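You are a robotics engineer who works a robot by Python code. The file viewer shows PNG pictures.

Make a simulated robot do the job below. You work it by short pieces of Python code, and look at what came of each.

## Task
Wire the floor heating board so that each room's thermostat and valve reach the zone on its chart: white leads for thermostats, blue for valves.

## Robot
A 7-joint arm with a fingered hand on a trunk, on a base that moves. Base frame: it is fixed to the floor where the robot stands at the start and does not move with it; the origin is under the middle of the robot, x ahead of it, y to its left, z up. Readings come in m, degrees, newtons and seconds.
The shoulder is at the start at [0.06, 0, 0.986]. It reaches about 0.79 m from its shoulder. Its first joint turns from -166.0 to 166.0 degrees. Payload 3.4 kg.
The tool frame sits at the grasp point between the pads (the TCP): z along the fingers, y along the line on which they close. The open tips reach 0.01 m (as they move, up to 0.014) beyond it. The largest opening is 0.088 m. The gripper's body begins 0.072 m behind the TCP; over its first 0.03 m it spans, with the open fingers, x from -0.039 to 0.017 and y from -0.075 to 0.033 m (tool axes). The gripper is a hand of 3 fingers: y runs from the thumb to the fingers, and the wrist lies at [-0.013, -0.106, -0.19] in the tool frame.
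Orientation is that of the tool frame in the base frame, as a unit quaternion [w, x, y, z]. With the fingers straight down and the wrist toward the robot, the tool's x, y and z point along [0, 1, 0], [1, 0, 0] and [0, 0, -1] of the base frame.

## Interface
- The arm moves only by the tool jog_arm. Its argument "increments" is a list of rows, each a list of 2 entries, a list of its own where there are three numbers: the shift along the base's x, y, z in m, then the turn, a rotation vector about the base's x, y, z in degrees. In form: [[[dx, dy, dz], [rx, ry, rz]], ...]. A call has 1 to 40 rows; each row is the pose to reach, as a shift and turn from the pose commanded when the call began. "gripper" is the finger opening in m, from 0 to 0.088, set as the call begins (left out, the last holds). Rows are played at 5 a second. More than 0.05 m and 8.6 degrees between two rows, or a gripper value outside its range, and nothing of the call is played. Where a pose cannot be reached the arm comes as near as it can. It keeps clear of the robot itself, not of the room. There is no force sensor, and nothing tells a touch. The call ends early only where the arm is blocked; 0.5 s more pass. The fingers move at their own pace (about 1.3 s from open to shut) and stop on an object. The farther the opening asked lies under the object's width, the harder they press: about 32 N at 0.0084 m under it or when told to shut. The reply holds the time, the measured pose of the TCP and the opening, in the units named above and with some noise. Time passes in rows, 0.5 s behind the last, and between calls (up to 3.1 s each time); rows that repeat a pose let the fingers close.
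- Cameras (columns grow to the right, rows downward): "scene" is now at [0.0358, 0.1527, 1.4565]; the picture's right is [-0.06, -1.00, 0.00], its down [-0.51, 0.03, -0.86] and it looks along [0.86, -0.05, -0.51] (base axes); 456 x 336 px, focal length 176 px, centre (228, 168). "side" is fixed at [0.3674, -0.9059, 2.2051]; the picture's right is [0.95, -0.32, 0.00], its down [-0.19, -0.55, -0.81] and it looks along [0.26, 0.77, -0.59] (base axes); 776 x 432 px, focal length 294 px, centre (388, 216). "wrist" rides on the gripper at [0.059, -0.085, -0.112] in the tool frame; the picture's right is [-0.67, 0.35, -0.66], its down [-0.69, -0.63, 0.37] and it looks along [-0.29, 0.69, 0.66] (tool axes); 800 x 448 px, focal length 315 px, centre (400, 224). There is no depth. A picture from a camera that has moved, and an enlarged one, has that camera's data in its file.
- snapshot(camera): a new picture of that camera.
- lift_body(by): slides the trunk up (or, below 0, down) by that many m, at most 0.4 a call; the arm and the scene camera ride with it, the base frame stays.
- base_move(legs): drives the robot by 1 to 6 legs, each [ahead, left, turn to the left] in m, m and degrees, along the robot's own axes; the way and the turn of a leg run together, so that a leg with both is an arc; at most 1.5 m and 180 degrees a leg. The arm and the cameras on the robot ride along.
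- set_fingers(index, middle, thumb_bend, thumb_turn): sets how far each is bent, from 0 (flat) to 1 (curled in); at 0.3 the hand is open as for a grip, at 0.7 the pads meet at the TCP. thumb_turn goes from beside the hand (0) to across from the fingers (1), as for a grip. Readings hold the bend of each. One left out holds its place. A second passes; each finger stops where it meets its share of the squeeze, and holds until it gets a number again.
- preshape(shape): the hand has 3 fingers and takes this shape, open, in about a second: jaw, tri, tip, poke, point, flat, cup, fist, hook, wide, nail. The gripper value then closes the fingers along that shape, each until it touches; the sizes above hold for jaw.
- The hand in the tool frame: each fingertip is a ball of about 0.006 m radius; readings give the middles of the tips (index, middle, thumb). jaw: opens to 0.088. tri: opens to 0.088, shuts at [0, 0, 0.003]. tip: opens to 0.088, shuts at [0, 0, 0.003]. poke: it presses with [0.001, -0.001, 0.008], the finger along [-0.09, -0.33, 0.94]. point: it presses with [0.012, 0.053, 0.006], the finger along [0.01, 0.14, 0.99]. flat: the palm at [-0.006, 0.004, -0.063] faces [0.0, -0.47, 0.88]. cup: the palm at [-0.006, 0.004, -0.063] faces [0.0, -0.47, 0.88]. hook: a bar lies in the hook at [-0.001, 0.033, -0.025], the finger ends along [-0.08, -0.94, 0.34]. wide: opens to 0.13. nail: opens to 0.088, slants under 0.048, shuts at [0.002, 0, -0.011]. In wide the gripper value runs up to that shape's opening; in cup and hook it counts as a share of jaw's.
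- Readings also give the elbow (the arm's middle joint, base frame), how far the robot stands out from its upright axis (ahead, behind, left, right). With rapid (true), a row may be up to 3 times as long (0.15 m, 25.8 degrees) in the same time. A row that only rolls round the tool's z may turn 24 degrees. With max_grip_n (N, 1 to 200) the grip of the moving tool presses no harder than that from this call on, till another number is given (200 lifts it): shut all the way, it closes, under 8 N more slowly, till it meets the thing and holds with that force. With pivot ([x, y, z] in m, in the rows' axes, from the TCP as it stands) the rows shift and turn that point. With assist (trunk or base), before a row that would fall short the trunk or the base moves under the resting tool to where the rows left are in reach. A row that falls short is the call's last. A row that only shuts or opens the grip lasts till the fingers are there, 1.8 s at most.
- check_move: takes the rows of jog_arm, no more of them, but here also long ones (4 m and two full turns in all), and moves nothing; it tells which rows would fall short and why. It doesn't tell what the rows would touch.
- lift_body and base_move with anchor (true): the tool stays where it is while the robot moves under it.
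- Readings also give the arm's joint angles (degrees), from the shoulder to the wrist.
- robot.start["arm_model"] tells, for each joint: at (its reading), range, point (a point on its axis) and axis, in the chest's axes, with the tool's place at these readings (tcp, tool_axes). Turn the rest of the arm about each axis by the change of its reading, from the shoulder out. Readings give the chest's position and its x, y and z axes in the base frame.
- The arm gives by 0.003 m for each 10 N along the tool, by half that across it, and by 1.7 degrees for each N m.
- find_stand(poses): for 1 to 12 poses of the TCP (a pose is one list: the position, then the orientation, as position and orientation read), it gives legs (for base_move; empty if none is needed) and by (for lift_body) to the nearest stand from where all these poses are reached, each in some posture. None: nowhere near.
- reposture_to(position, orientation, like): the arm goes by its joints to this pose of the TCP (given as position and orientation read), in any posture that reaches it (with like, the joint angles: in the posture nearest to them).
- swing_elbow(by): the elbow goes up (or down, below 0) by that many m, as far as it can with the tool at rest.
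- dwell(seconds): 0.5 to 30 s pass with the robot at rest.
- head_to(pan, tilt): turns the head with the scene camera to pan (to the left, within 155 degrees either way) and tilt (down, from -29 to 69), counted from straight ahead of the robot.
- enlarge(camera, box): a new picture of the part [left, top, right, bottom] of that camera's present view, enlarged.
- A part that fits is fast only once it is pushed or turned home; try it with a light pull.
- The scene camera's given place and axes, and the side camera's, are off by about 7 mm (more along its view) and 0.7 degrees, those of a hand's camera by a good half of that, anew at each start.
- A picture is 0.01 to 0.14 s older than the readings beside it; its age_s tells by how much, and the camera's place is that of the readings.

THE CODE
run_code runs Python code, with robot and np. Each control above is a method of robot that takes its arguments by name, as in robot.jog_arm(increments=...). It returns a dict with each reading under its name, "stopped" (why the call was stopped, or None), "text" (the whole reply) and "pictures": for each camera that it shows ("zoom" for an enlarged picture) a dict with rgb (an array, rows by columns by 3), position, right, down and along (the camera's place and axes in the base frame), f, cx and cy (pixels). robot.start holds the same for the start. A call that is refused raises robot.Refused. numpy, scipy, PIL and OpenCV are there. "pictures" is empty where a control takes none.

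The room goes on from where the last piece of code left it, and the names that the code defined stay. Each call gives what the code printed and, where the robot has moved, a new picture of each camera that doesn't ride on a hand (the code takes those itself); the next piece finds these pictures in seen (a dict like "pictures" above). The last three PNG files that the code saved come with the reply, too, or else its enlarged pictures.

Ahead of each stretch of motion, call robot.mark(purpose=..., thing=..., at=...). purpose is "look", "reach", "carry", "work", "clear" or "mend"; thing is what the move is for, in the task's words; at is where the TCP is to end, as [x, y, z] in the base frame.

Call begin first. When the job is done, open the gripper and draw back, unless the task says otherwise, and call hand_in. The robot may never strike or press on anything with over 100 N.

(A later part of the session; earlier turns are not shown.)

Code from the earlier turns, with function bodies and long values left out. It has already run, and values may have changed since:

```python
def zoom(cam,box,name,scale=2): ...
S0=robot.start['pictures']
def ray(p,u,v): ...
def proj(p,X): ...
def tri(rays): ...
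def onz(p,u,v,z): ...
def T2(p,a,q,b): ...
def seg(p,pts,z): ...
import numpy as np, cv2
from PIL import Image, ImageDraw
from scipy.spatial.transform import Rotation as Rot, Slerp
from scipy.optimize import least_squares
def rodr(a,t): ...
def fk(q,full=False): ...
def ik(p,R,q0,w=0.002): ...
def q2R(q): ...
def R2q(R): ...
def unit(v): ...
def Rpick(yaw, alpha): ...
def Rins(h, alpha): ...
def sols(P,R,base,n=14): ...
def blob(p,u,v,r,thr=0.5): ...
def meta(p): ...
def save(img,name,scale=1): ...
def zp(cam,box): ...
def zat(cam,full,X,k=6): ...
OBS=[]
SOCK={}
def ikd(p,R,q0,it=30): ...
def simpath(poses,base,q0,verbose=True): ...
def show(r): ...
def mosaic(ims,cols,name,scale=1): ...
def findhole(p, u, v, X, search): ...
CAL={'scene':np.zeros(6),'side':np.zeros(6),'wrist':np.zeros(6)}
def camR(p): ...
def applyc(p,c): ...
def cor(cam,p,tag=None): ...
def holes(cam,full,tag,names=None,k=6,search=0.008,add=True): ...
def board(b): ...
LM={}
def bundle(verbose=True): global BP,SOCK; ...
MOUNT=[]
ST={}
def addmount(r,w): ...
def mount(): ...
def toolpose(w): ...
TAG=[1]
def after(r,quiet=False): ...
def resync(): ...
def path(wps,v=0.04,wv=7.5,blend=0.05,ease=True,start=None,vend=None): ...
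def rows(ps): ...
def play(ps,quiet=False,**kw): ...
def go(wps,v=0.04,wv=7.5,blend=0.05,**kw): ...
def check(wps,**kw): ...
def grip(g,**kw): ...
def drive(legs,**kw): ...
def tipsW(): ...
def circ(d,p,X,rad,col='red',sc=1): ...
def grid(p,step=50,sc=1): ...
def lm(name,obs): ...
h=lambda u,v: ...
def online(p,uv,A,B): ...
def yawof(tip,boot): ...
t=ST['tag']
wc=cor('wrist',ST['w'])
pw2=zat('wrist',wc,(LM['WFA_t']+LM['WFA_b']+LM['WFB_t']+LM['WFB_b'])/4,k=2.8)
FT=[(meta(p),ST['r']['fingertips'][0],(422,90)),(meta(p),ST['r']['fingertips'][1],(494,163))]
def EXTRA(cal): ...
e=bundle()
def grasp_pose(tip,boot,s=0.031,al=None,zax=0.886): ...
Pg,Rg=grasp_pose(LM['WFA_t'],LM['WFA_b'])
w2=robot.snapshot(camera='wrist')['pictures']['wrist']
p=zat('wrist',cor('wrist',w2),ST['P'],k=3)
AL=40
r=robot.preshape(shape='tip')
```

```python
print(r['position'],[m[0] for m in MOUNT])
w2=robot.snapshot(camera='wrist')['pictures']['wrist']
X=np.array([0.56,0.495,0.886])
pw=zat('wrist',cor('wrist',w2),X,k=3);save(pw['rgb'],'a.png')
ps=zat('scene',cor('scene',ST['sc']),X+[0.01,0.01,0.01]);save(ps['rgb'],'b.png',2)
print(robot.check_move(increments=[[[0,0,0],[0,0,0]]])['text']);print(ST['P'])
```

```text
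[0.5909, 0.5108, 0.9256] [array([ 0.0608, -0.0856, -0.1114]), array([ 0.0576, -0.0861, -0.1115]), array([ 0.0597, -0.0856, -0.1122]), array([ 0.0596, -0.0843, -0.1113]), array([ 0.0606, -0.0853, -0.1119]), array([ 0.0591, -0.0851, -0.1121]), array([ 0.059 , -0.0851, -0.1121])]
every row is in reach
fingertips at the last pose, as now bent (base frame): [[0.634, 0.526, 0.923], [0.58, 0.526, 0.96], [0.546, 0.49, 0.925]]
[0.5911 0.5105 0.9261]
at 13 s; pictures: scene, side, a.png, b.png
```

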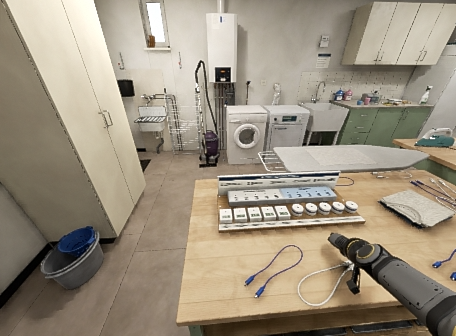

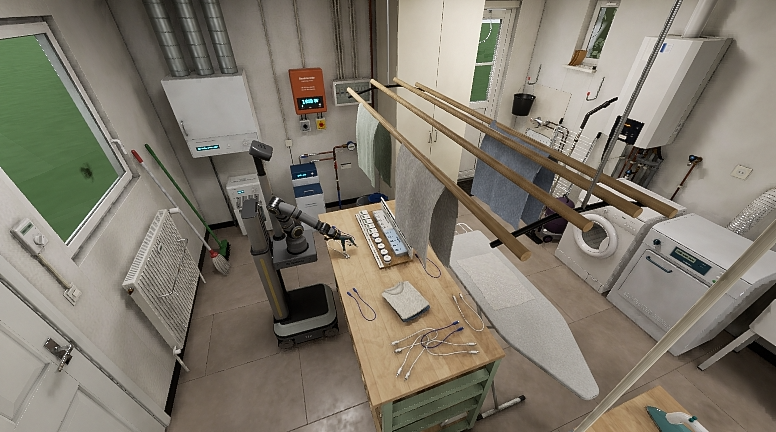

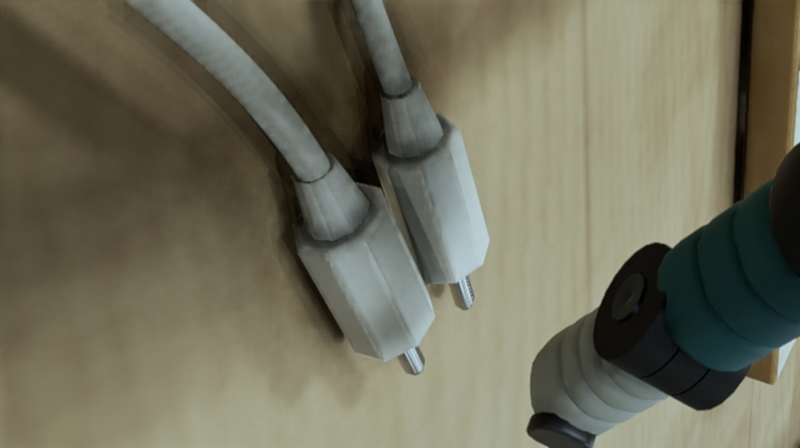

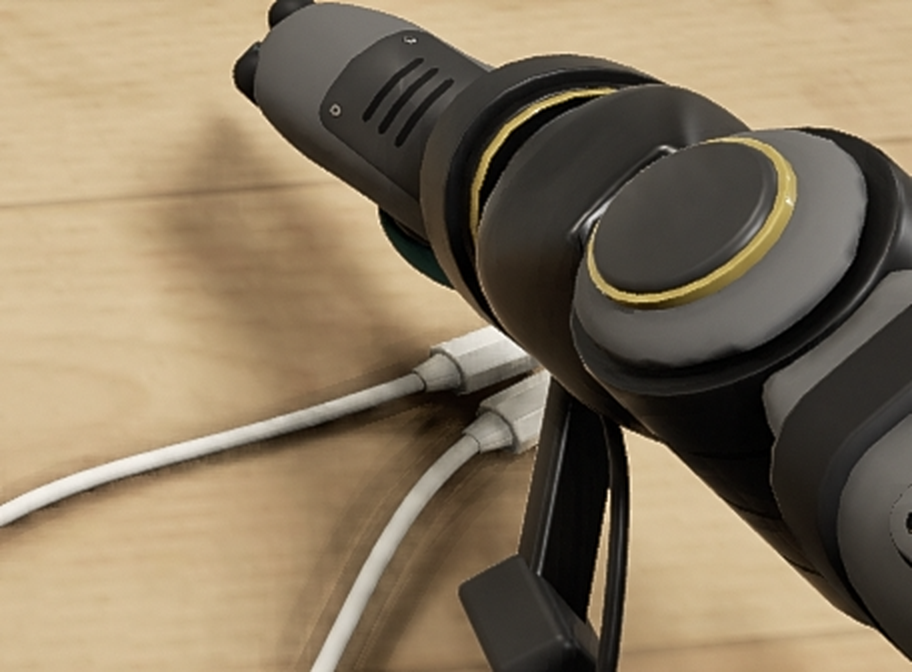

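```python
pc_=cor('wrist',pw)
tA,bA,tB,bB=[onz(pc_,*uv,0.886) for uv in ((468,308),(400,92),(418,374),(314,172))]
print(tA,bA,np.linalg.norm(tA-bA),yawof(tA,bA));print(tB,bB,np.linalg.norm(tB-bB),yawof(tB,bB))
Pg,Rg=grasp_pose(tA,bA);resync()
robot.mark(purpose='reach',thing='white lead',at=Pg.tolist())
go([(Pg+[0.003,0.001,0.022],Rg)],v=0.006,gripper=0.017);print(ST['r']['fingertips'],ST['r']['bend'])
```

```text
[0.5742 0.4682 0.886 ] [0.562  0.5161 0.886 ] 0.04950428244392483 -75.7078251432343
[0.561  0.4654 0.886 ] [0.5453 0.5126 0.886 ] 0.04973577805649732 -71.57435549282631
t 14.9 P [0.5702 0.5007 0.9142] gap 0.0155 q [-21 -19 -60 141  12  -2 -87] | off mm [ 1.1 -0.3  0.3] deg [ 0.2 -0.1 -0.2]
[[0.0017, 0.0057, 0.0015], [-0.0066, -0.0024, -0.0414], [0.0004, -0.0101, 0.0007]] [0.71, 0.94, 0.63, 1.0]
at 15 s; pictures: scene, side
```

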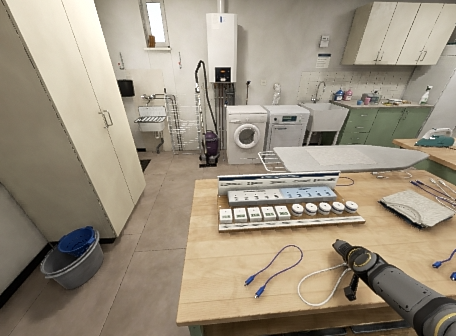

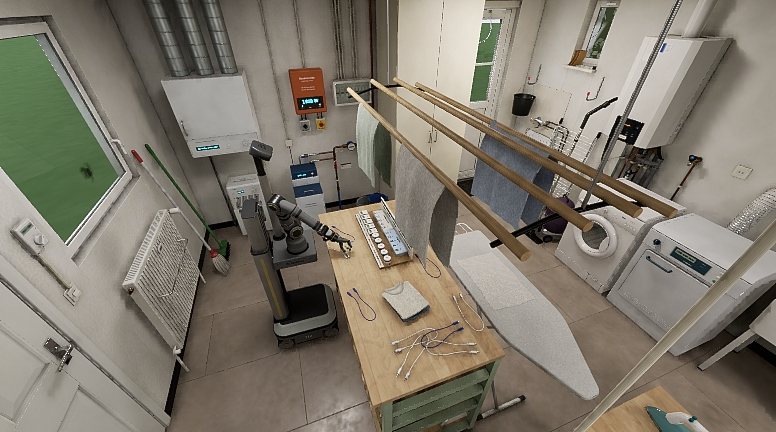

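```python
grip(0.029);print(ST['r']['fingertips'],ST['r']['bend'])
def wview(name,X=None,k=4,marks=(),sc=1,tips=True):
    p=zat('wrist',cor('wrist',ST['w']),ST['P'] if X is None else X,k=k);im=Image.fromarray(p['rgb'])
    if sc!=1: im=im.resize((int(im.width*sc),int(im.height*sc)),Image.LANCZOS)
    d=ImageDraw.Draw(im);pc_=cor('wrist',p,ST['tag'])
    if tips:
        for x in tipsW()[::2]: circ(d,pc_,x,0.0055,'yellow',sc)
    for x in marks: circ(d,pc_,x,0.0004,'red',sc)
    if name: im.save(name)
    return pc_
pc_=wview('a.png',ST['P']-[0,0,0.012],k=3.5,marks=[tA,bA])
```

```text
t 15.7 P [0.5701 0.5007 0.914 ] gap 0.0304 q [-21 -19 -60 141  12  -2 -87] | off mm [ 1.  -0.4  0.2] deg [ 0.2 -0.1 -0.2]
[[-0.0002, 0.0208, 0.0027], [-0.0072, -0.0042, -0.0394], [0.0005, -0.0206, 0.0013]] [0.56, 0.93, 0.56, 1.0]
at 16 s; pictures: scene, side, a.png
```

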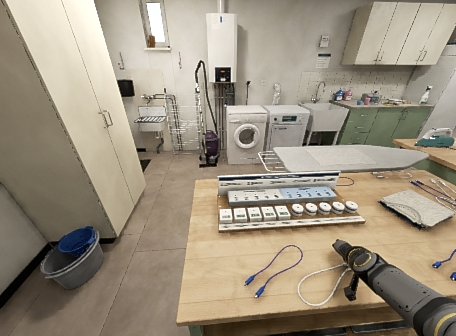

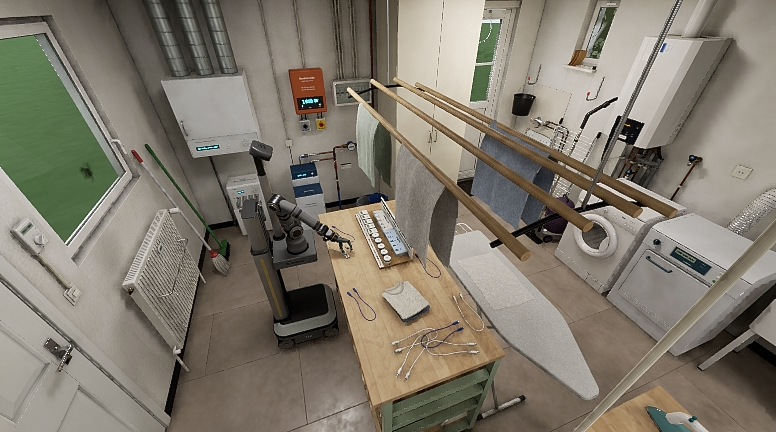

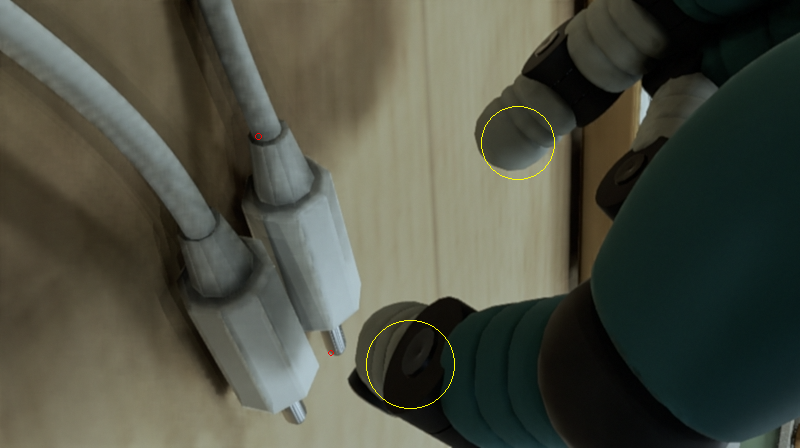

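```python
def fresh():
    ST['w']=robot.snapshot(camera='wrist')['pictures']['wrist'];ST['sc']=robot.snapshot(camera='scene')['pictures']['scene'];ST['P'],ST['R']=toolpose(ST['w']);TAG[0]+=1;ST['tag']=TAG[0]
    return ST['P']
print(fresh());pc_=wview('a.png',ST['P']-[0,0,0.012],k=3.5,marks=[tA,bA])
r=robot.check_move(increments=[[[0,0,0],[0,0,0]]]);print(r['text'],r.keys());print(tipsW())
```

```text
[0.5701 0.5007 0.914 ]
every row is in reach
fingertips at the last pose, as now bent (base frame): [[0.59, 0.504, 0.911], [0.561, 0.519, 0.949], [0.55, 0.494, 0.912]] dict_keys(['stopped', 'text', 'every row is in reach', 'fingertips at the last pose, as now bent (base frame)', 'pictures'])
[array([0.5908, 0.504 , 0.9121]), array([0.5612, 0.5188, 0.9489]), array([0.5503, 0.4953, 0.9126])]
at 16 s; pictures: scene, side, a.png
```

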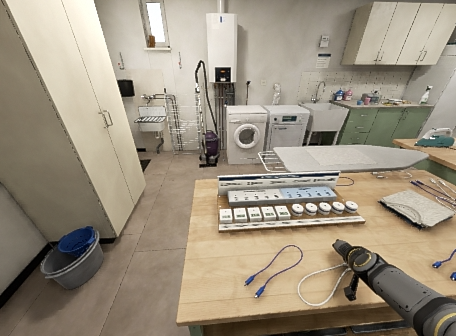

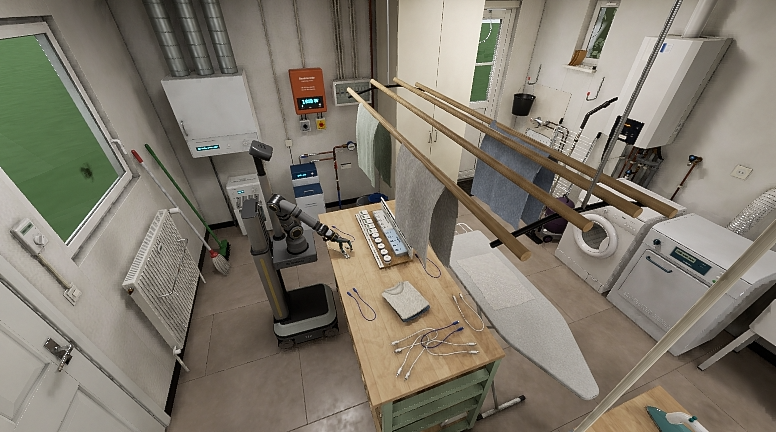

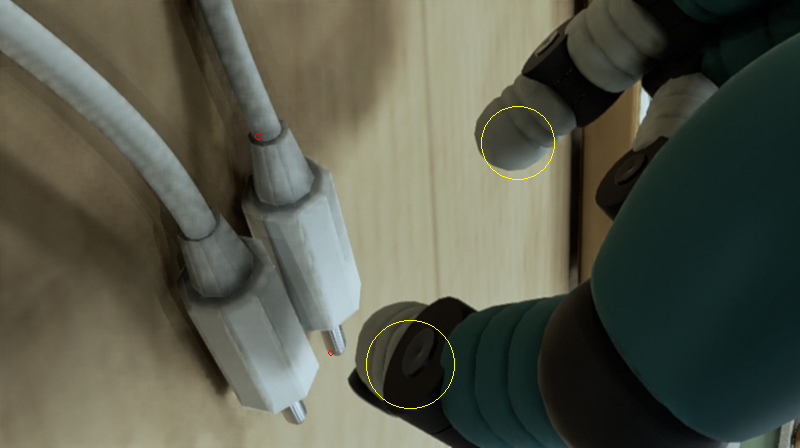

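```python
GC=np.array([0.0003,0,0.002])
def grasp_pose(tip,boot,s=0.029,lat=0,al=None,zc=0.8868):
    al=al or AL;d=unit((tip-boot)*[1,1,0]);R=Rpick(yawof(tip,boot),al)
    G=tip-d*s+R[:,1]*lat;G[2]=zc
    return G-R@GC,R
tA,bA=[onz(pc_,*uv,0.886) for uv in ((340,354),(268,131))];print(tA,bA,yawof(tA,bA))
resync()
robot.mark(purpose='mend',thing='white lead',at=grasp_pose(tA,bA)[0].tolist())
wp=[grasp_pose(tA,bA,0.056,0.011,zc=0.900),grasp_pose(tA,bA,0.056,0.011,zc=0.8875),grasp_pose(tA,bA,0.048,-0.004,zc=0.8875),grasp_pose(tA,bA,0.036,-0.003,zc=0.887),grasp_pose(tA,bA)]
go(wp,v=0.009,blend=0.003);print(ST['r']['fingertips'],tipsW())
pc_=wview('a.png',ST['P'],k=3.5,marks=[tA,bA])
```

```text
[0.5769 0.4657 0.886 ] [0.5643 0.5156 0.886 ] -75.84773237059706
t 18.3 P [0.569  0.495  0.8901] gap 0.0289 q [-36 -20 -76 141   7  -6 -85] | off mm [-0.6  0.2  1.5] deg [ 0.3 -0.1 -0. ]
[[-0.0002, 0.0208, 0.0027], [-0.0072, -0.0042, -0.0394], [-0.0007, -0.0213, 0.004]] [array([0.5896, 0.4983, 0.8882]), array([0.56  , 0.5131, 0.9249]), array([0.5491, 0.4869, 0.8874])]
at 18 s; pictures: scene, side, a.png
```

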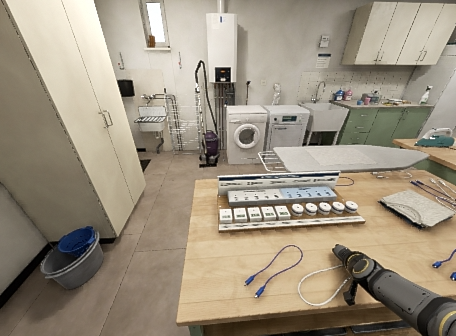

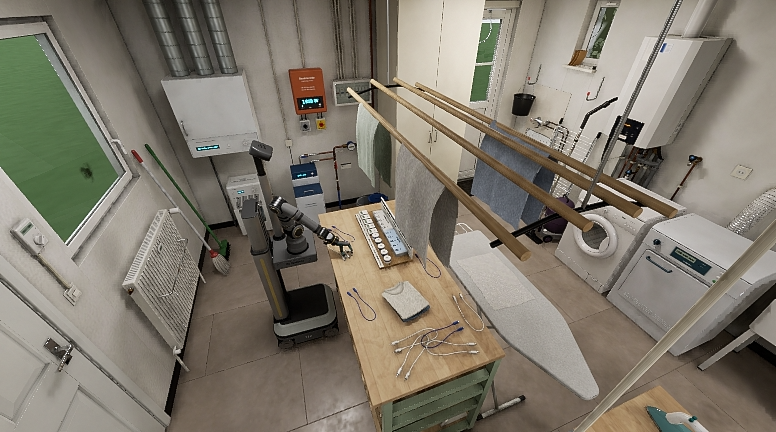

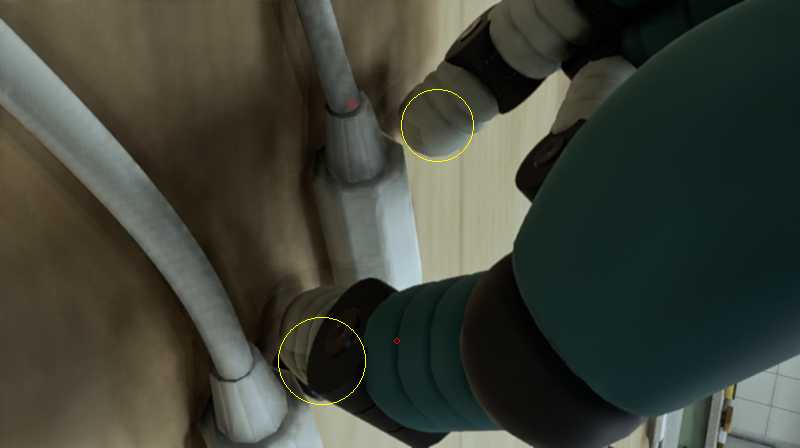

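```python
robot.mark(purpose='reach',thing='white lead',at=ST['P'].tolist())
grip(0.0,max_grip_n=10);print(ST['r']['fingertips'],ST['r']['bend'],tipsW())
pc_=wview('a.png',ST['P'],k=4)
```

```text
t 20.1 P [0.5691 0.4953 0.8903] gap 0.0087 q [-36 -20 -76 141   7  -6 -85] | off mm [-0.4  0.4  1.7] deg [ 0.2 -0.1  0. ]
[[0.001, 0.012, 0.003], [-0.0074, -0.0031, -0.0453], [0.0002, -0.0093, 0.0034]] [0.64, 0.97, 0.67, 1.0] [array([0.5811, 0.4971, 0.8874]), array([0.5603, 0.5171, 0.9298]), array([0.5606, 0.491 , 0.8875])]
at 20 s; pictures: scene, side, a.png
```

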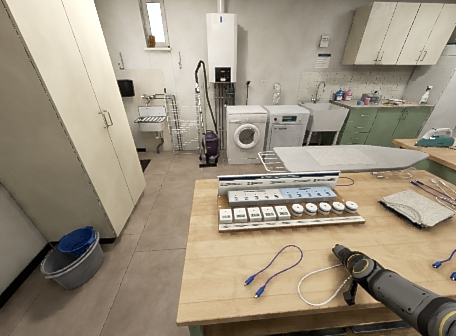

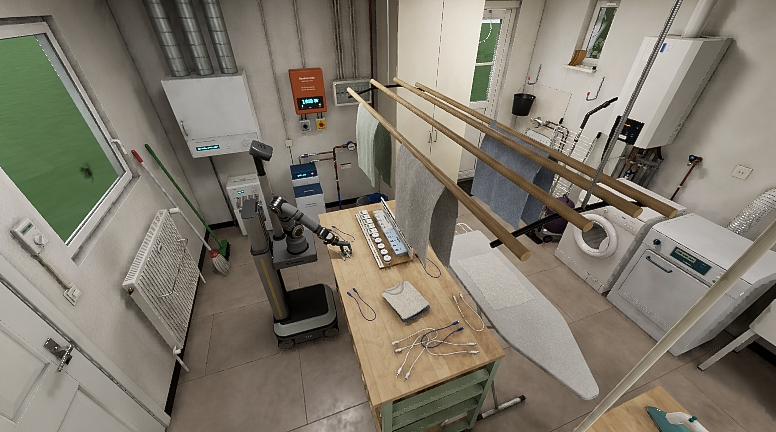

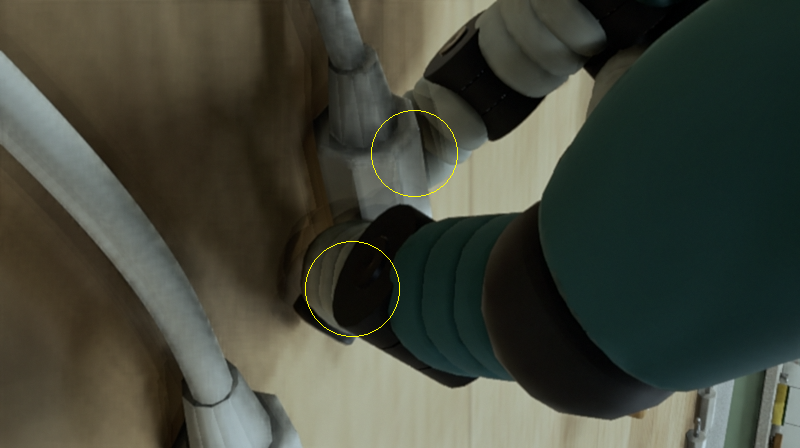

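```python
P0,R0=ST['cP'].copy(),ST['cR'].copy()
wp=[(P0+[0,0,0.035],R0),(np.array([0.59,0.56,1.10]),Slerp([0,1],Rot.from_matrix([R0,Rins(85,AL)]))(0.65).as_matrix()),(np.array([0.60,0.62,1.24]),Rins(85,AL))]
r=check(wp,v=0.035)
if 'every row' in r['text']:
    robot.mark(purpose='carry',thing='white lead',at=[0.885,0.835,0.945])
    go(wp,v=0.035,blend=0.03,max_grip_n=20);print(ST['r']['fingertips'],ST['r']['bend'])
    save(ST['w']['rgb'],'a.png')
```

```text
every row is in reach
fingertips at the last pose, as now bent (base frame): [[0.612, 0.621, 1.238], [0.593, 0.581, 1.263], [0.59, 0.623, 1.238]]
t 23.6 P [0.5978 0.6208 1.2385] gap 0.0071 q [  2  10 -59  69  71 106 -19] | off mm [-2.2  0.8 -1.5] deg [-0.2 -0.1  0. ]
[[0.0023, 0.0101, 0.0025], [-0.0072, -0.0016, -0.049], [0.001, -0.0084, 0.0023]] [0.66, 1.0, 0.68, 1.0]
at 24 s; pictures: scene, side, a.png
```

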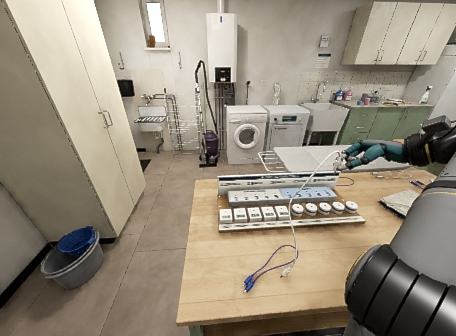

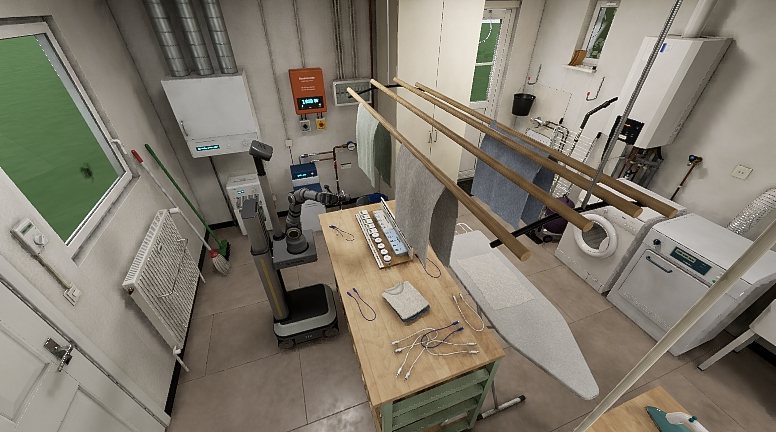

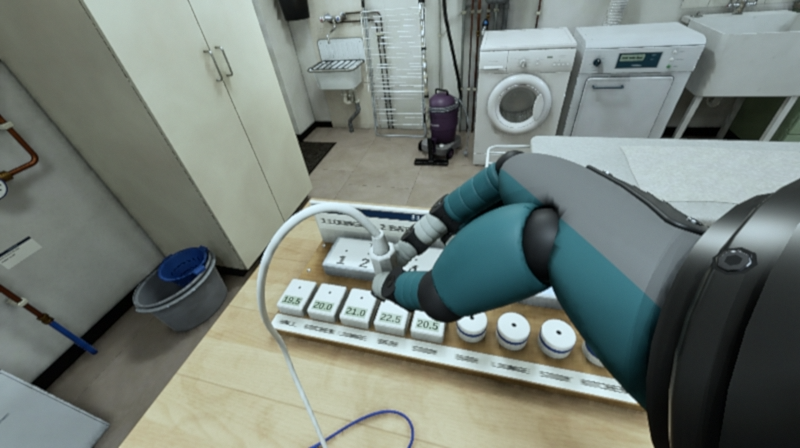

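```python
fresh()
res,ims=holes('wrist',ST['w'],ST['tag'],k=5,search=0.006);print([o[3] for o in res])
e=bundle()
def sview(name,X=None,k=6,marks=(),sc=2,cam='scene',tips=True):
    full=ST['sc'] if cam=='scene' else S0['side']
    p=zat(cam,cor(cam,full),ST['P'] if X is None else X,k=k);im=Image.fromarray(p['rgb'])
    if sc!=1: im=im.resize((int(im.width*sc),int(im.height*sc)),Image.LANCZOS)
    d=ImageDraw.Draw(im);pc_=cor(cam,p)
    if tips:
        for x in tipsW()[::2]: circ(d,pc_,x,0.0055,'yellow',sc)
    for x in marks: circ(d,pc_,x,0.0006,'red',sc)
    if name: im.save(name)
    return pc_
ps=sview('a.png');pw=wview('b.png',k=5)
p3=sview('c.png',np.array([0.58,0.72,0.95]),k=2.2,tips=False)
```

```text
['ZT1', 'ZT2', 'ZT4', 'T1', 'T2', 'T3', 'V2', 'V3']
board [ 0.8826  0.621   0.0189 -0.095  -0.1071  0.9317  0.9257  0.9398  0.046   0.059   0.1231 -0.1231  0.15   -0.1502] 
 sd [0.0011 0.0003 0.0006 0.0001 0.0002 0.0004 0.0004 0.0004 0.     0.     0.0001 0.0001 0.0001 0.0001]
scene mm [-1.8  2.3 10.8] deg [ 0.09 -0.39 -0.31] sd [0.5 0.9 1.1] [0.06 0.03 0.02]
side mm [-3.7  0.2  8.2] deg [ 0.12 -0.08 -0.04] sd [2.  2.  2.1] [0.05 0.06 0.06]
wrist mm [-0.6  2.3 -4.2] deg [-0.39 -0.43  0.09] sd [0.4 0.5 0.9] [0.04 0.04 0.03]
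('scene', 0) 24 rms 0.11 max 0.62 [0.1 0.  0. ] [-0.    0.01 -0.  ]
('scene', 1) 13 rms 0.24 max 1.07 [-0.1 -0.  -0. ] [ 0.   -0.01  0.  ]
('wrist', 1) 17 rms 0.82 max 2.86 [-0.1 -0.1 -0. ] [ 0.01 -0.01  0.01]
('wrist', 13) 8 rms 0.95 max 3.67 [ 0.  0. -0.] [-0.01  0.01 -0.01]
('wrist', 2) 4 rms 1.41 max 2.24 [0.1 0.1 0. ] [-0.  0. -0.]
side rms 0.41
at 26 s; pictures: a.png, b.png, c.png
```

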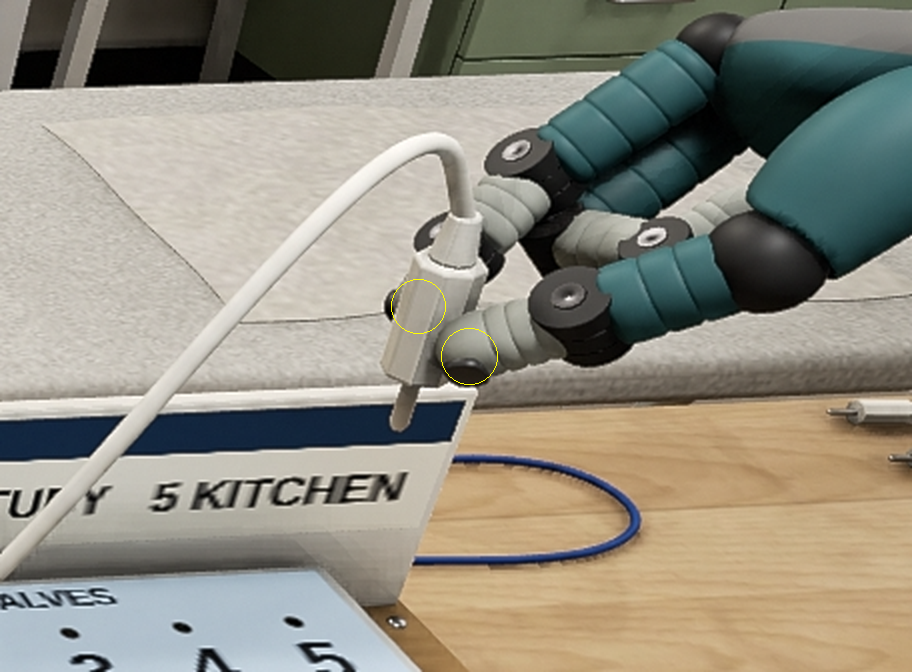

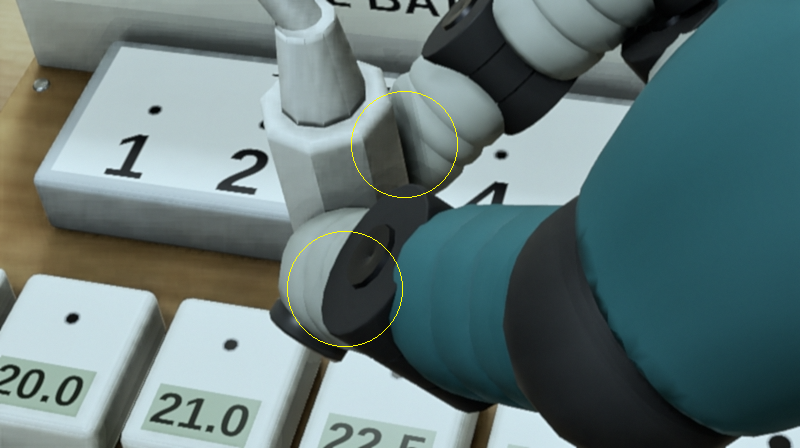

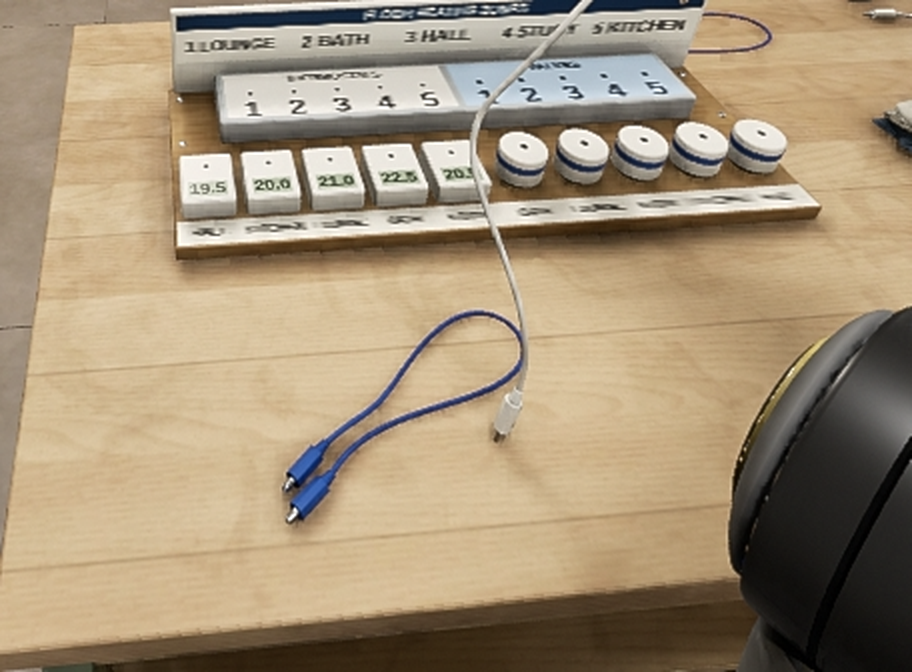

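```python
lib4=r'''
DIM={'w':dict(pin=0.014,pr=0.0016,body=0.026,ap=0.006,boot=0.010),'b':dict(pin=0.010,pr=0.0025,body=0.026,ap=0.006,boot=0.010)}
HELD={}
def newplug(kind,s=0.029,al=None):
    a=np.radians(al or AL);d=np.array([-np.cos(a),0,np.sin(a)]);ft=np.array(ST['r']['fingertips']);g=(ft[0]+ft[2])/2
    HELD.clear();HELD.update(kind=kind,obs=[],d0=d,s0=s,tip=g+d*s,d=d)
def sval(key):
    D=DIM[HELD['kind']];return {'tip':0,'ball':D['pr'],'front':D['pin'],'rear':D['pin']+D['body'],'boot':D['pin']+D['body']+D['boot']}[key]
def pobs(p,sc=1,sig=0.0003,**k):
    for key,uv in k.items(): HELD['obs'].append((meta(p),ST['P'].copy(),ST['R'].copy(),sval(key),np.array(uv)/sc,sig))
def pfit():
    ft=np.array(ST['r']['fingertips']);g=(ft[0]+ft[2])/2;c=unit(ft[0]-ft[2]);d0=HELD['d0'];e1=np.array([0,1.,0]);e2=np.cross(d0,e1)
    def un(x): return x[:3],unit(d0+x[3]*e1+x[4]*e2)
    def f(x):
        t,d=un(x);o=[]
        for p,P,R,s,uv,sig in HELD['obs']:
            X=P+R@(t-d*s);o+=list((proj(p,X)-uv)/p['f']*((X-p['position'])@p['along'])/sig)
        s=(t-g)@d;q=t-d*s-g
        return np.r_[o,q@e1/0.0008,q@e2/0.002,(s-HELD['s0'])/0.003,x[3]/0.08,x[4]/0.2]
    s=least_squares(f,np.r_[HELD['tip'],0,0],x_scale=[.001]*3+[.03]*2);HELD['tip'],HELD['d']=un(s.x);t,d=un(s.x)
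    sd=np.sqrt(np.diag(np.linalg.inv(s.jac.T@s.jac)))
    print('tip(tool) mm',np.round(t*1e3,1),'sd',np.round(sd[:3]*1e3,1),'side %.1f pitch %.1f deg'%tuple(np.degrees(s.x[3:])),'s %.1f'%((t-g)@d*1e3),'res',np.round(s.fun,1))
def heldW(): return ST['P']+ST['R']@HELD['tip'],ST['R']@HELD['d']
def drawplug(d,p,tip,ax,kind,sc=1,col='red'):
    D=DIM[kind];a=unit(np.cross(ax,[0.3,0.5,0.8]));b=np.cross(ax,a)
    def ring(s,r,n=16): return np.array([proj(p,tip-ax*s+r*(np.cos(t)*a+np.sin(t)*b))*sc for t in np.arange(n)*2*np.pi/n])
    def hull(pts):
        h=cv2.convexHull(np.vstack(pts).astype(np.float32))[:,0];d.line([tuple(x) for x in h]+[tuple(h[0])],fill=col)
    s1,s2=D['pin'],D['pin']+D['body']
    hull([ring(D['pr']*(1-np.cos(t)),D['pr']*np.sin(t)) for t in (0.01,.5,1,1.57)]+[ring(s1,D['pr'])]);hull([ring(s1,D['ap']*1.04),ring(s2,D['ap']*1.04)]);hull([ring(s2,0.004),ring(s2+D['boot'],0.0025)])
def view(cam,X=None,k=6,sc=None,held=True,marks=(),crop=None):
    full={'scene':ST['sc'],'wrist':ST['w'],'side':S0['side']}[cam];sc=sc or (2 if cam!='wrist' else 1)
    if X is None: X=(heldW()[0]-heldW()[1]*0.025) if HELD else ST['P']
    p=zat(cam,cor(cam,full),X,k=k);pc_=cor(cam,p,ST['tag'] if cam!='side' else None)
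    if crop:
        u,v=proj(pc_,X);H,W=p['rgb'].shape[:2];x0=int(np.clip(u-crop[0]/2,0,W-crop[0]));y0=int(np.clip(v-crop[1]/2,0,H-crop[1]))
        pc_=dict(pc_);pc_['rgb']=p['rgb'][y0:y0+crop[1],x0:x0+crop[0]];pc_['cx']-=x0;pc_['cy']-=y0
    im=Image.fromarray(pc_['rgb'])
    if sc!=1: im=im.resize((int(im.width*sc),int(im.height*sc)),Image.LANCZOS)
    d=ImageDraw.Draw(im)
    if held and HELD: drawplug(d,pc_,*heldW(),HELD['kind'],sc)
    for x in marks:
        u,v=proj(pc_,x)*sc;d.line([u-4,v,u+4,v],fill='lime');d.line([u,v-4,u,v+4],fill='lime')
    return pc_,im
def side_by(ims,name):
    M=Image.new('RGB',(sum(i.width for i in ims),max(i.height for i in ims)));x=0
    for i in ims: M.paste(i,(x,0));x+=i.width
    M.save(name)
def prune(th=2.0):
    e=bundle(False);bad=[i for i,o in enumerate(OBS) if o[3] in SOCK and np.abs(e[i]).max()>th*(1 if o[0]=='wrist' else .5)]
    print('dropped',[(OBS[i][0],OBS[i][1],OBS[i][3],np.round(e[i],1)) for i in bad])
    OBS[:]=[o for i,o in enumerate(OBS) if i not in bad];return bundle()
'''
open('lib4.py','w').write(lib4);exec(lib4)
e=prune()
ps=sview(None);pw=wview(None,k=5)
newplug('w');pobs(ps,2,tip=(398,431),boot=(464,217),rear=(451,266));pobs(pw,1,boot=(305,17),rear=(323,98));pfit()
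a=view('scene',crop=(200,220),sc=3)[1];b=view('wrist',k=4)[1];side_by([a,b],'a.png');print(heldW())
```

```text
dropped [('wrist', 13, 'ZT2', array([ 3.7, -0.8]))]
board [ 0.8825  0.621   0.0189 -0.095  -0.1071  0.9317  0.9257  0.9398  0.046   0.059   0.123  -0.123   0.15   -0.1501] 
 sd [0.0011 0.0003 0.0006 0.0001 0.0002 0.0004 0.0004 0.0004 0.     0.     0.0001 0.0001 0.0001 0.0001]
scene mm [-1.9  2.2 10.7] deg [ 0.08 -0.39 -0.31] sd [0.5 0.9 1.1] [0.06 0.03 0.02]
side mm [-3.5 -0.1  8. ] deg [ 0.11 -0.09 -0.03] sd [2.  2.  2.1] [0.05 0.06 0.06]
wrist mm [-0.6  2.3 -4.3] deg [-0.4  -0.43  0.09] sd [0.4 0.5 0.9] [0.04 0.04 0.03]
('scene', 0) 24 rms 0.11 max 0.61 [0.1 0.  0. ] [-0.    0.01 -0.  ]
('scene', 1) 13 rms 0.24 max 1.03 [-0.1 -0.  -0. ] [ 0.   -0.01  0.  ]
('wrist', 1) 17 rms 0.82 max 2.87 [-0.1 -0.1 -0. ] [ 0.01 -0.01  0.01]
('wrist', 13) 7 rms 0.12 max 0.29 [0. 0. 0.] [-0.01  0.01 -0.01]
('wrist', 2) 4 rms 1.43 max 2.18 [ 0.1  0.1 -0. ] [-0.  0. -0.]
side rms 0.41
tip(tool) mm [-16.4   1.5  19.1] sd [0.3 0.5 0.3] side 0.8 pitch 3.1 deg s 24.5 res [ 0.1  0.6  0.2  0.7 -0.4 -2.  -0.4  0.9  0.6  0.   0.4 -1.3 -1.5  0.2  0.3]
(array([0.5998, 0.6247, 1.2135]), array([ 0.0127, -0.0581, -0.9982]))
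at 26 s; pictures: a.png
```

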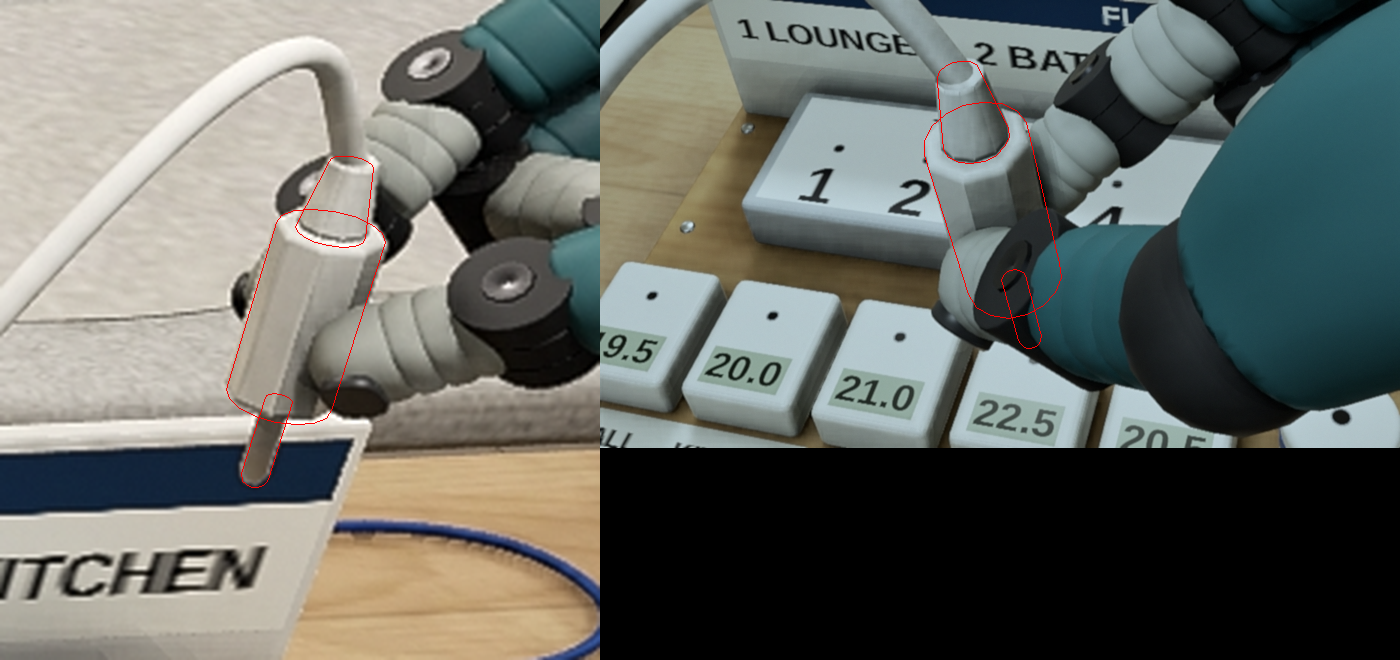

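```python
p3=sview(None,np.array([0.58,0.72,0.95]),k=2.2,tips=False)
pd=sview('a.png',np.array([0.57,0.68,1.0]),k=4,cam='side',tips=False,sc=1)
for z in (0.885,0.90,0.92,0.95): 
    X=onz(p3,499/2,442/2,z);print(X,proj(pd,X))
def inspose(name,h,dz,off=(0,0)):
    R=Rins(h,AL);d=R@HELD['d'];dn=np.array([0,0,-1.]);R=Rot.from_rotvec(np.cross(d,dn)/max(np.linalg.norm(np.cross(d,dn)),1e-9)*np.arccos(np.clip(d@dn,-1,1))).as_matrix()@R
    return SOCK[name]+[off[0],off[1],dz]-R@HELD['tip'],R
for hh in (85,65):
    wp=[(np.array([0.60,0.70,1.27]),Rins(hh,AL)),(np.array([0.57,0.88,1.27]),Rins(hh,AL)),(np.array([0.60,0.88,1.20]),Rins(hh,AL)),(np.array([0.78,0.86,1.08]),Rins(65,AL)),inspose('ZT1',60,0.04),inspose('ZT1',60,0.012)]
    check(wp)
```

```text
[0.5406 0.691  0.885 ] [375.1942 270.2165]
[0.5328 0.6968 0.9   ] [369.2384 262.3974]
[0.5225 0.7046 0.92  ] [361.2398 251.8965]
[0.507  0.7162 0.95  ] [349.117  235.9811]
every row is in reach
fingertips at the last pose, as now bent (base frame): [[0.885, 0.829, 0.968], [0.851, 0.795, 0.992], [0.869, 0.838, 0.968]]
every row is in reach
fingertips at the last pose, as now bent (base frame): [[0.885, 0.829, 0.968], [0.851, 0.795, 0.992], [0.869, 0.838, 0.968]]
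at 26 s; pictures: scene, side, a.png
```

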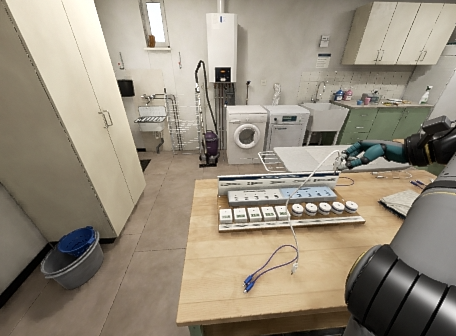

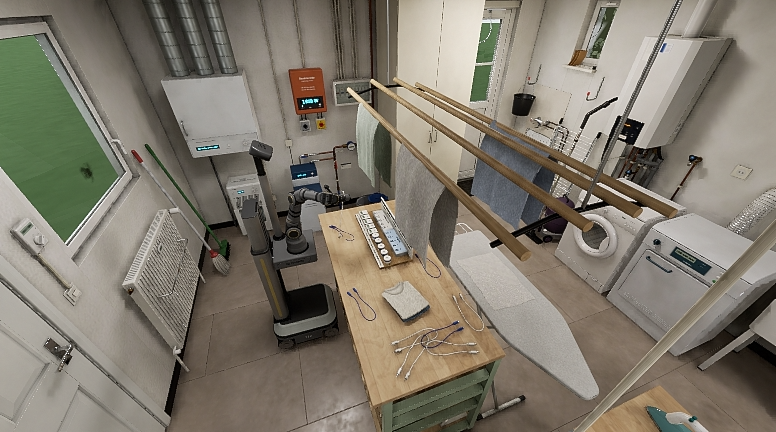

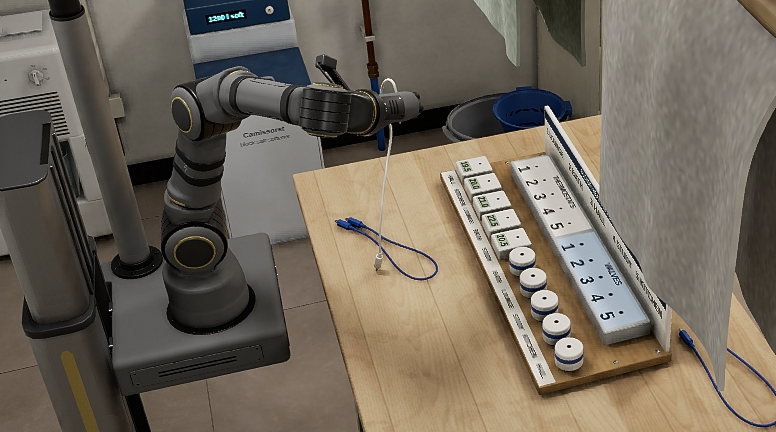

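```python
resync()
wp=[(np.array([0.60,0.67,1.275]),Rins(80,AL)),(np.array([0.57,0.88,1.275]),Rins(70,AL)),(np.array([0.59,0.88,1.21]),Rins(70,AL)),(np.array([0.80,0.85,1.07]),Rins(65,AL)),inspose('ZT1',60,0.035),inspose('ZT1',60,0.010)]
robot.mark(purpose='carry',thing='white lead',at=wp[-1][0].tolist())
go(wp,v=0.032,blend=0.03);print(ST['r']['fingertips'])
save(ST['w']['rgb'],'a.png')
```

```text
t 31.6 P [0.8764 0.8305 0.9657] gap 0.0000 q [  2  30   2  90  86  16 -29] | off mm [ 1.7 -1.5 -0.6] deg [0.1 0.  0.2]
[[0.0034, -0.0077, -0.0026], [-0.008, 0.0002, -0.0457], [-0.0048, 0.0071, -0.0026]]
at 32 s; pictures: scene, side, a.png
```

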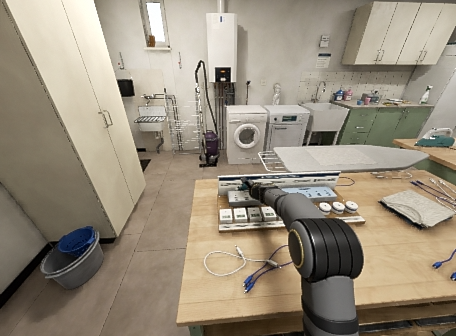

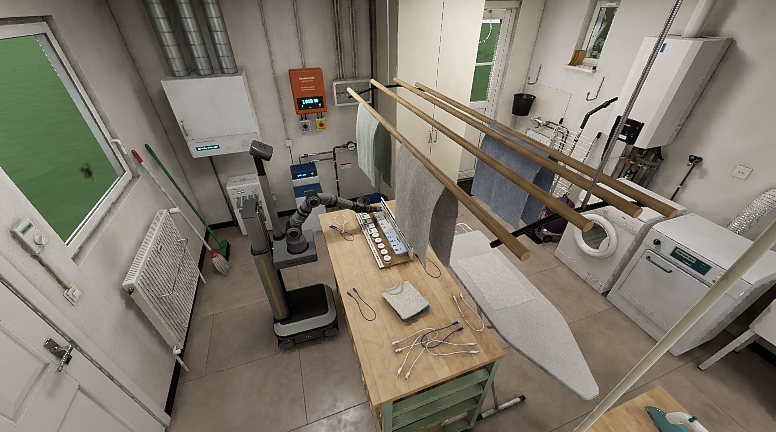

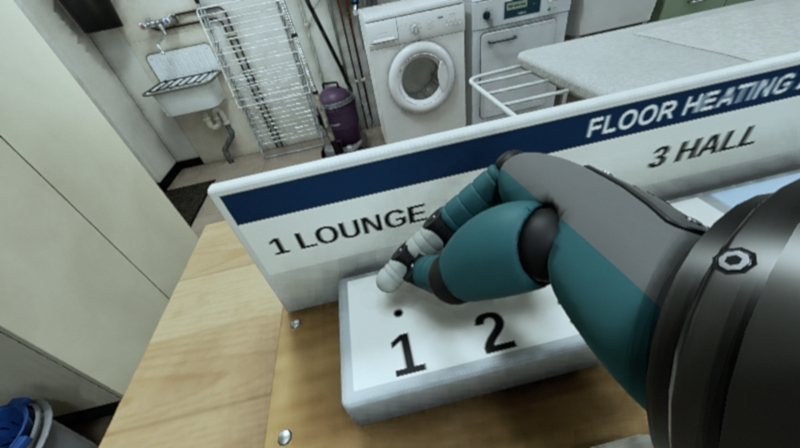

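```python
HELD.clear();fresh()
res,ims=holes('wrist',ST['w'],ST['tag'],names=['ZT1','ZT2','T1','T2'],k=3,search=0.005);print([o[3] for o in res])
e=prune(4)
p3,im=view('scene',np.array([0.6,0.87,0.885]),k=3.5);im.save('a.png')
p4,im=view('side',np.array([0.6,0.87,0.885]),k=6,sc=1);im.save('b.png')
print(LM)
```

```text
['ZT1']
dropped []
board [ 0.8807  0.6206  0.0189 -0.095  -0.107   0.9319  0.9258  0.9399  0.046   0.059   0.123  -0.123   0.15   -0.15  ] 
 sd [0.0008 0.0003 0.0006 0.0001 0.0002 0.0004 0.0004 0.0004 0.     0.     0.0001 0.0001 0.0001 0.0001]
scene mm [-1.6  3.   9.5] deg [ 0.08 -0.38 -0.31] sd [0.5 0.8 0.9] [0.06 0.03 0.02]
side mm [-4.5  0.4  8.3] deg [ 0.11 -0.1  -0.02] sd [1.9 2.  2.1] [0.05 0.05 0.06]
wrist mm [-1.3  3.1 -5.5] deg [-0.44 -0.38  0.08] sd [0.3 0.4 0.8] [0.03 0.04 0.03]
('scene', 0) 24 rms 0.10 max 0.52 [ 0.  0. -0.] [-0. -0. -0.]
('scene', 1) 13 rms 0.26 max 0.96 [-0. -0.  0.] [0. 0. 0.]
('wrist', 1) 17 rms 0.70 max 2.47 [-0.1 -0.1 -0. ] [ 0.01 -0.01  0.01]
('wrist', 13) 7 rms 0.09 max 0.23 [0.1 0.  0. ] [-0.01  0.01 -0.01]
('wrist', 15) 1 rms 0.09 max 0.13 [-0.1  0.  -0. ] [-0. -0.  0.]
('wrist', 2) 4 rms 1.41 max 2.15 [ 0.1  0.1 -0. ] [-0.  0. -0.]
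side rms 0.40
{'WFA_t': array([0.5992, 0.482 , 0.8877]), 'WFA_b': array([0.5801, 0.5286, 0.8879]), 'WFB_t': array([0.5606, 0.466 , 0.8879]), 'WFB_b': array([0.5419, 0.5129, 0.8876])}
at 32 s; pictures: a.png, b.png
```

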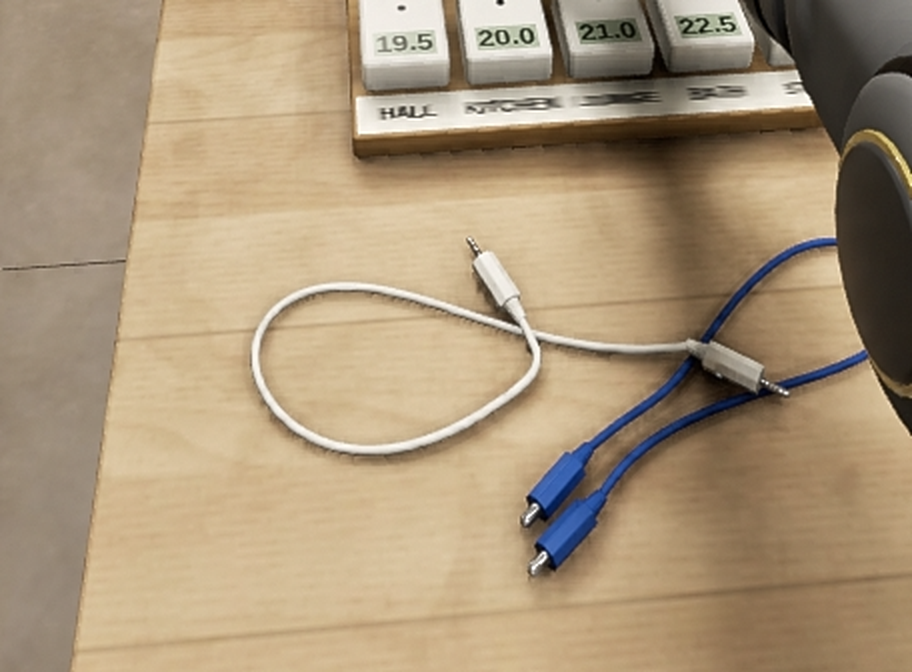

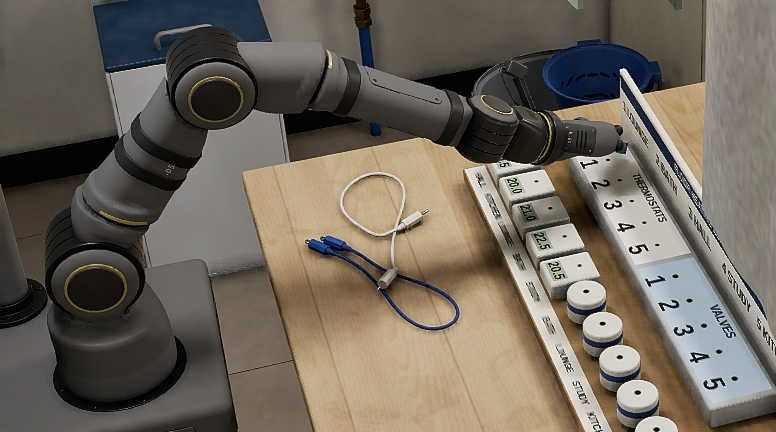

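```python
ZA=0.8878
tC,bC=[onz(p3,u/2,v/2,ZA) for u,v in ((469,237),(518,316))];print(tC,bC,np.linalg.norm(tC-bC),yawof(tC,bC))
print(tri([ray(p3,469/2,237/2),ray(p4,428,211)]),tri([ray(p3,518/2,316/2),ray(p4,398,228)]))
AL=30
Pg,Rg=grasp_pose(tC,bC,zc=ZA);resync()
Rm=Slerp([0,1],Rot.from_matrix([ST['cR'],Rg]))(0.25).as_matrix()
wp=[(ST['cP']+[-0.04,0,0.05],ST['cR']),(np.array([0.76,0.83,1.05]),Rm),(Pg+[0,0,0.07],Rg)]
r=check(wp)
if 'every row' in r['text']:
    robot.mark(purpose='mend',thing='white lead',at=Pg.tolist())
    go(wp,blend=0.03)
    r=robot.preshape(shape='nail');after(r);print(r['fingertips'],r['bend'])
    save(ST['w']['rgb'],'a.png')
```

```text
[0.653  0.8582 0.8878] [0.608  0.8386 0.8878] 0.04904002622259215 23.619952677130815
(array([0.65  , 0.8583, 0.8907]), [np.float64(0.0007176387558093237), np.float64(0.0007176387558090907)]) (array([0.6076, 0.8386, 0.8882]), [np.float64(0.00012709827874515868), np.float64(0.0001270982787448538)])
every row is in reach
fingertips at the last pose, as now bent (base frame): [[0.626, 0.838, 0.962], [0.61, 0.84, 1.005], [0.626, 0.854, 0.966]]
t 36.7 P [0.6254 0.8471 0.9621] gap 0.0000 q [   9    2    2  116   50   69 -153] | off mm [-0.3  0.8  2.4] deg [0.1 0.  0.1]
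t 37.6 P [0.6255 0.8472 0.9622] gap 0.0795 q [   9    2    2  116   50   70 -153] | off mm [-0.2  0.8  2.5] deg [0.1 0.  0.1]
[[-0.0001, 0.0463, 0.0029], [-0.0071, -0.0034, -0.0402], [-0.0012, -0.0442, 0.0033]] [0.33, 0.94, 0.33, 0.99]
at 38 s; pictures: scene, side, a.png
```

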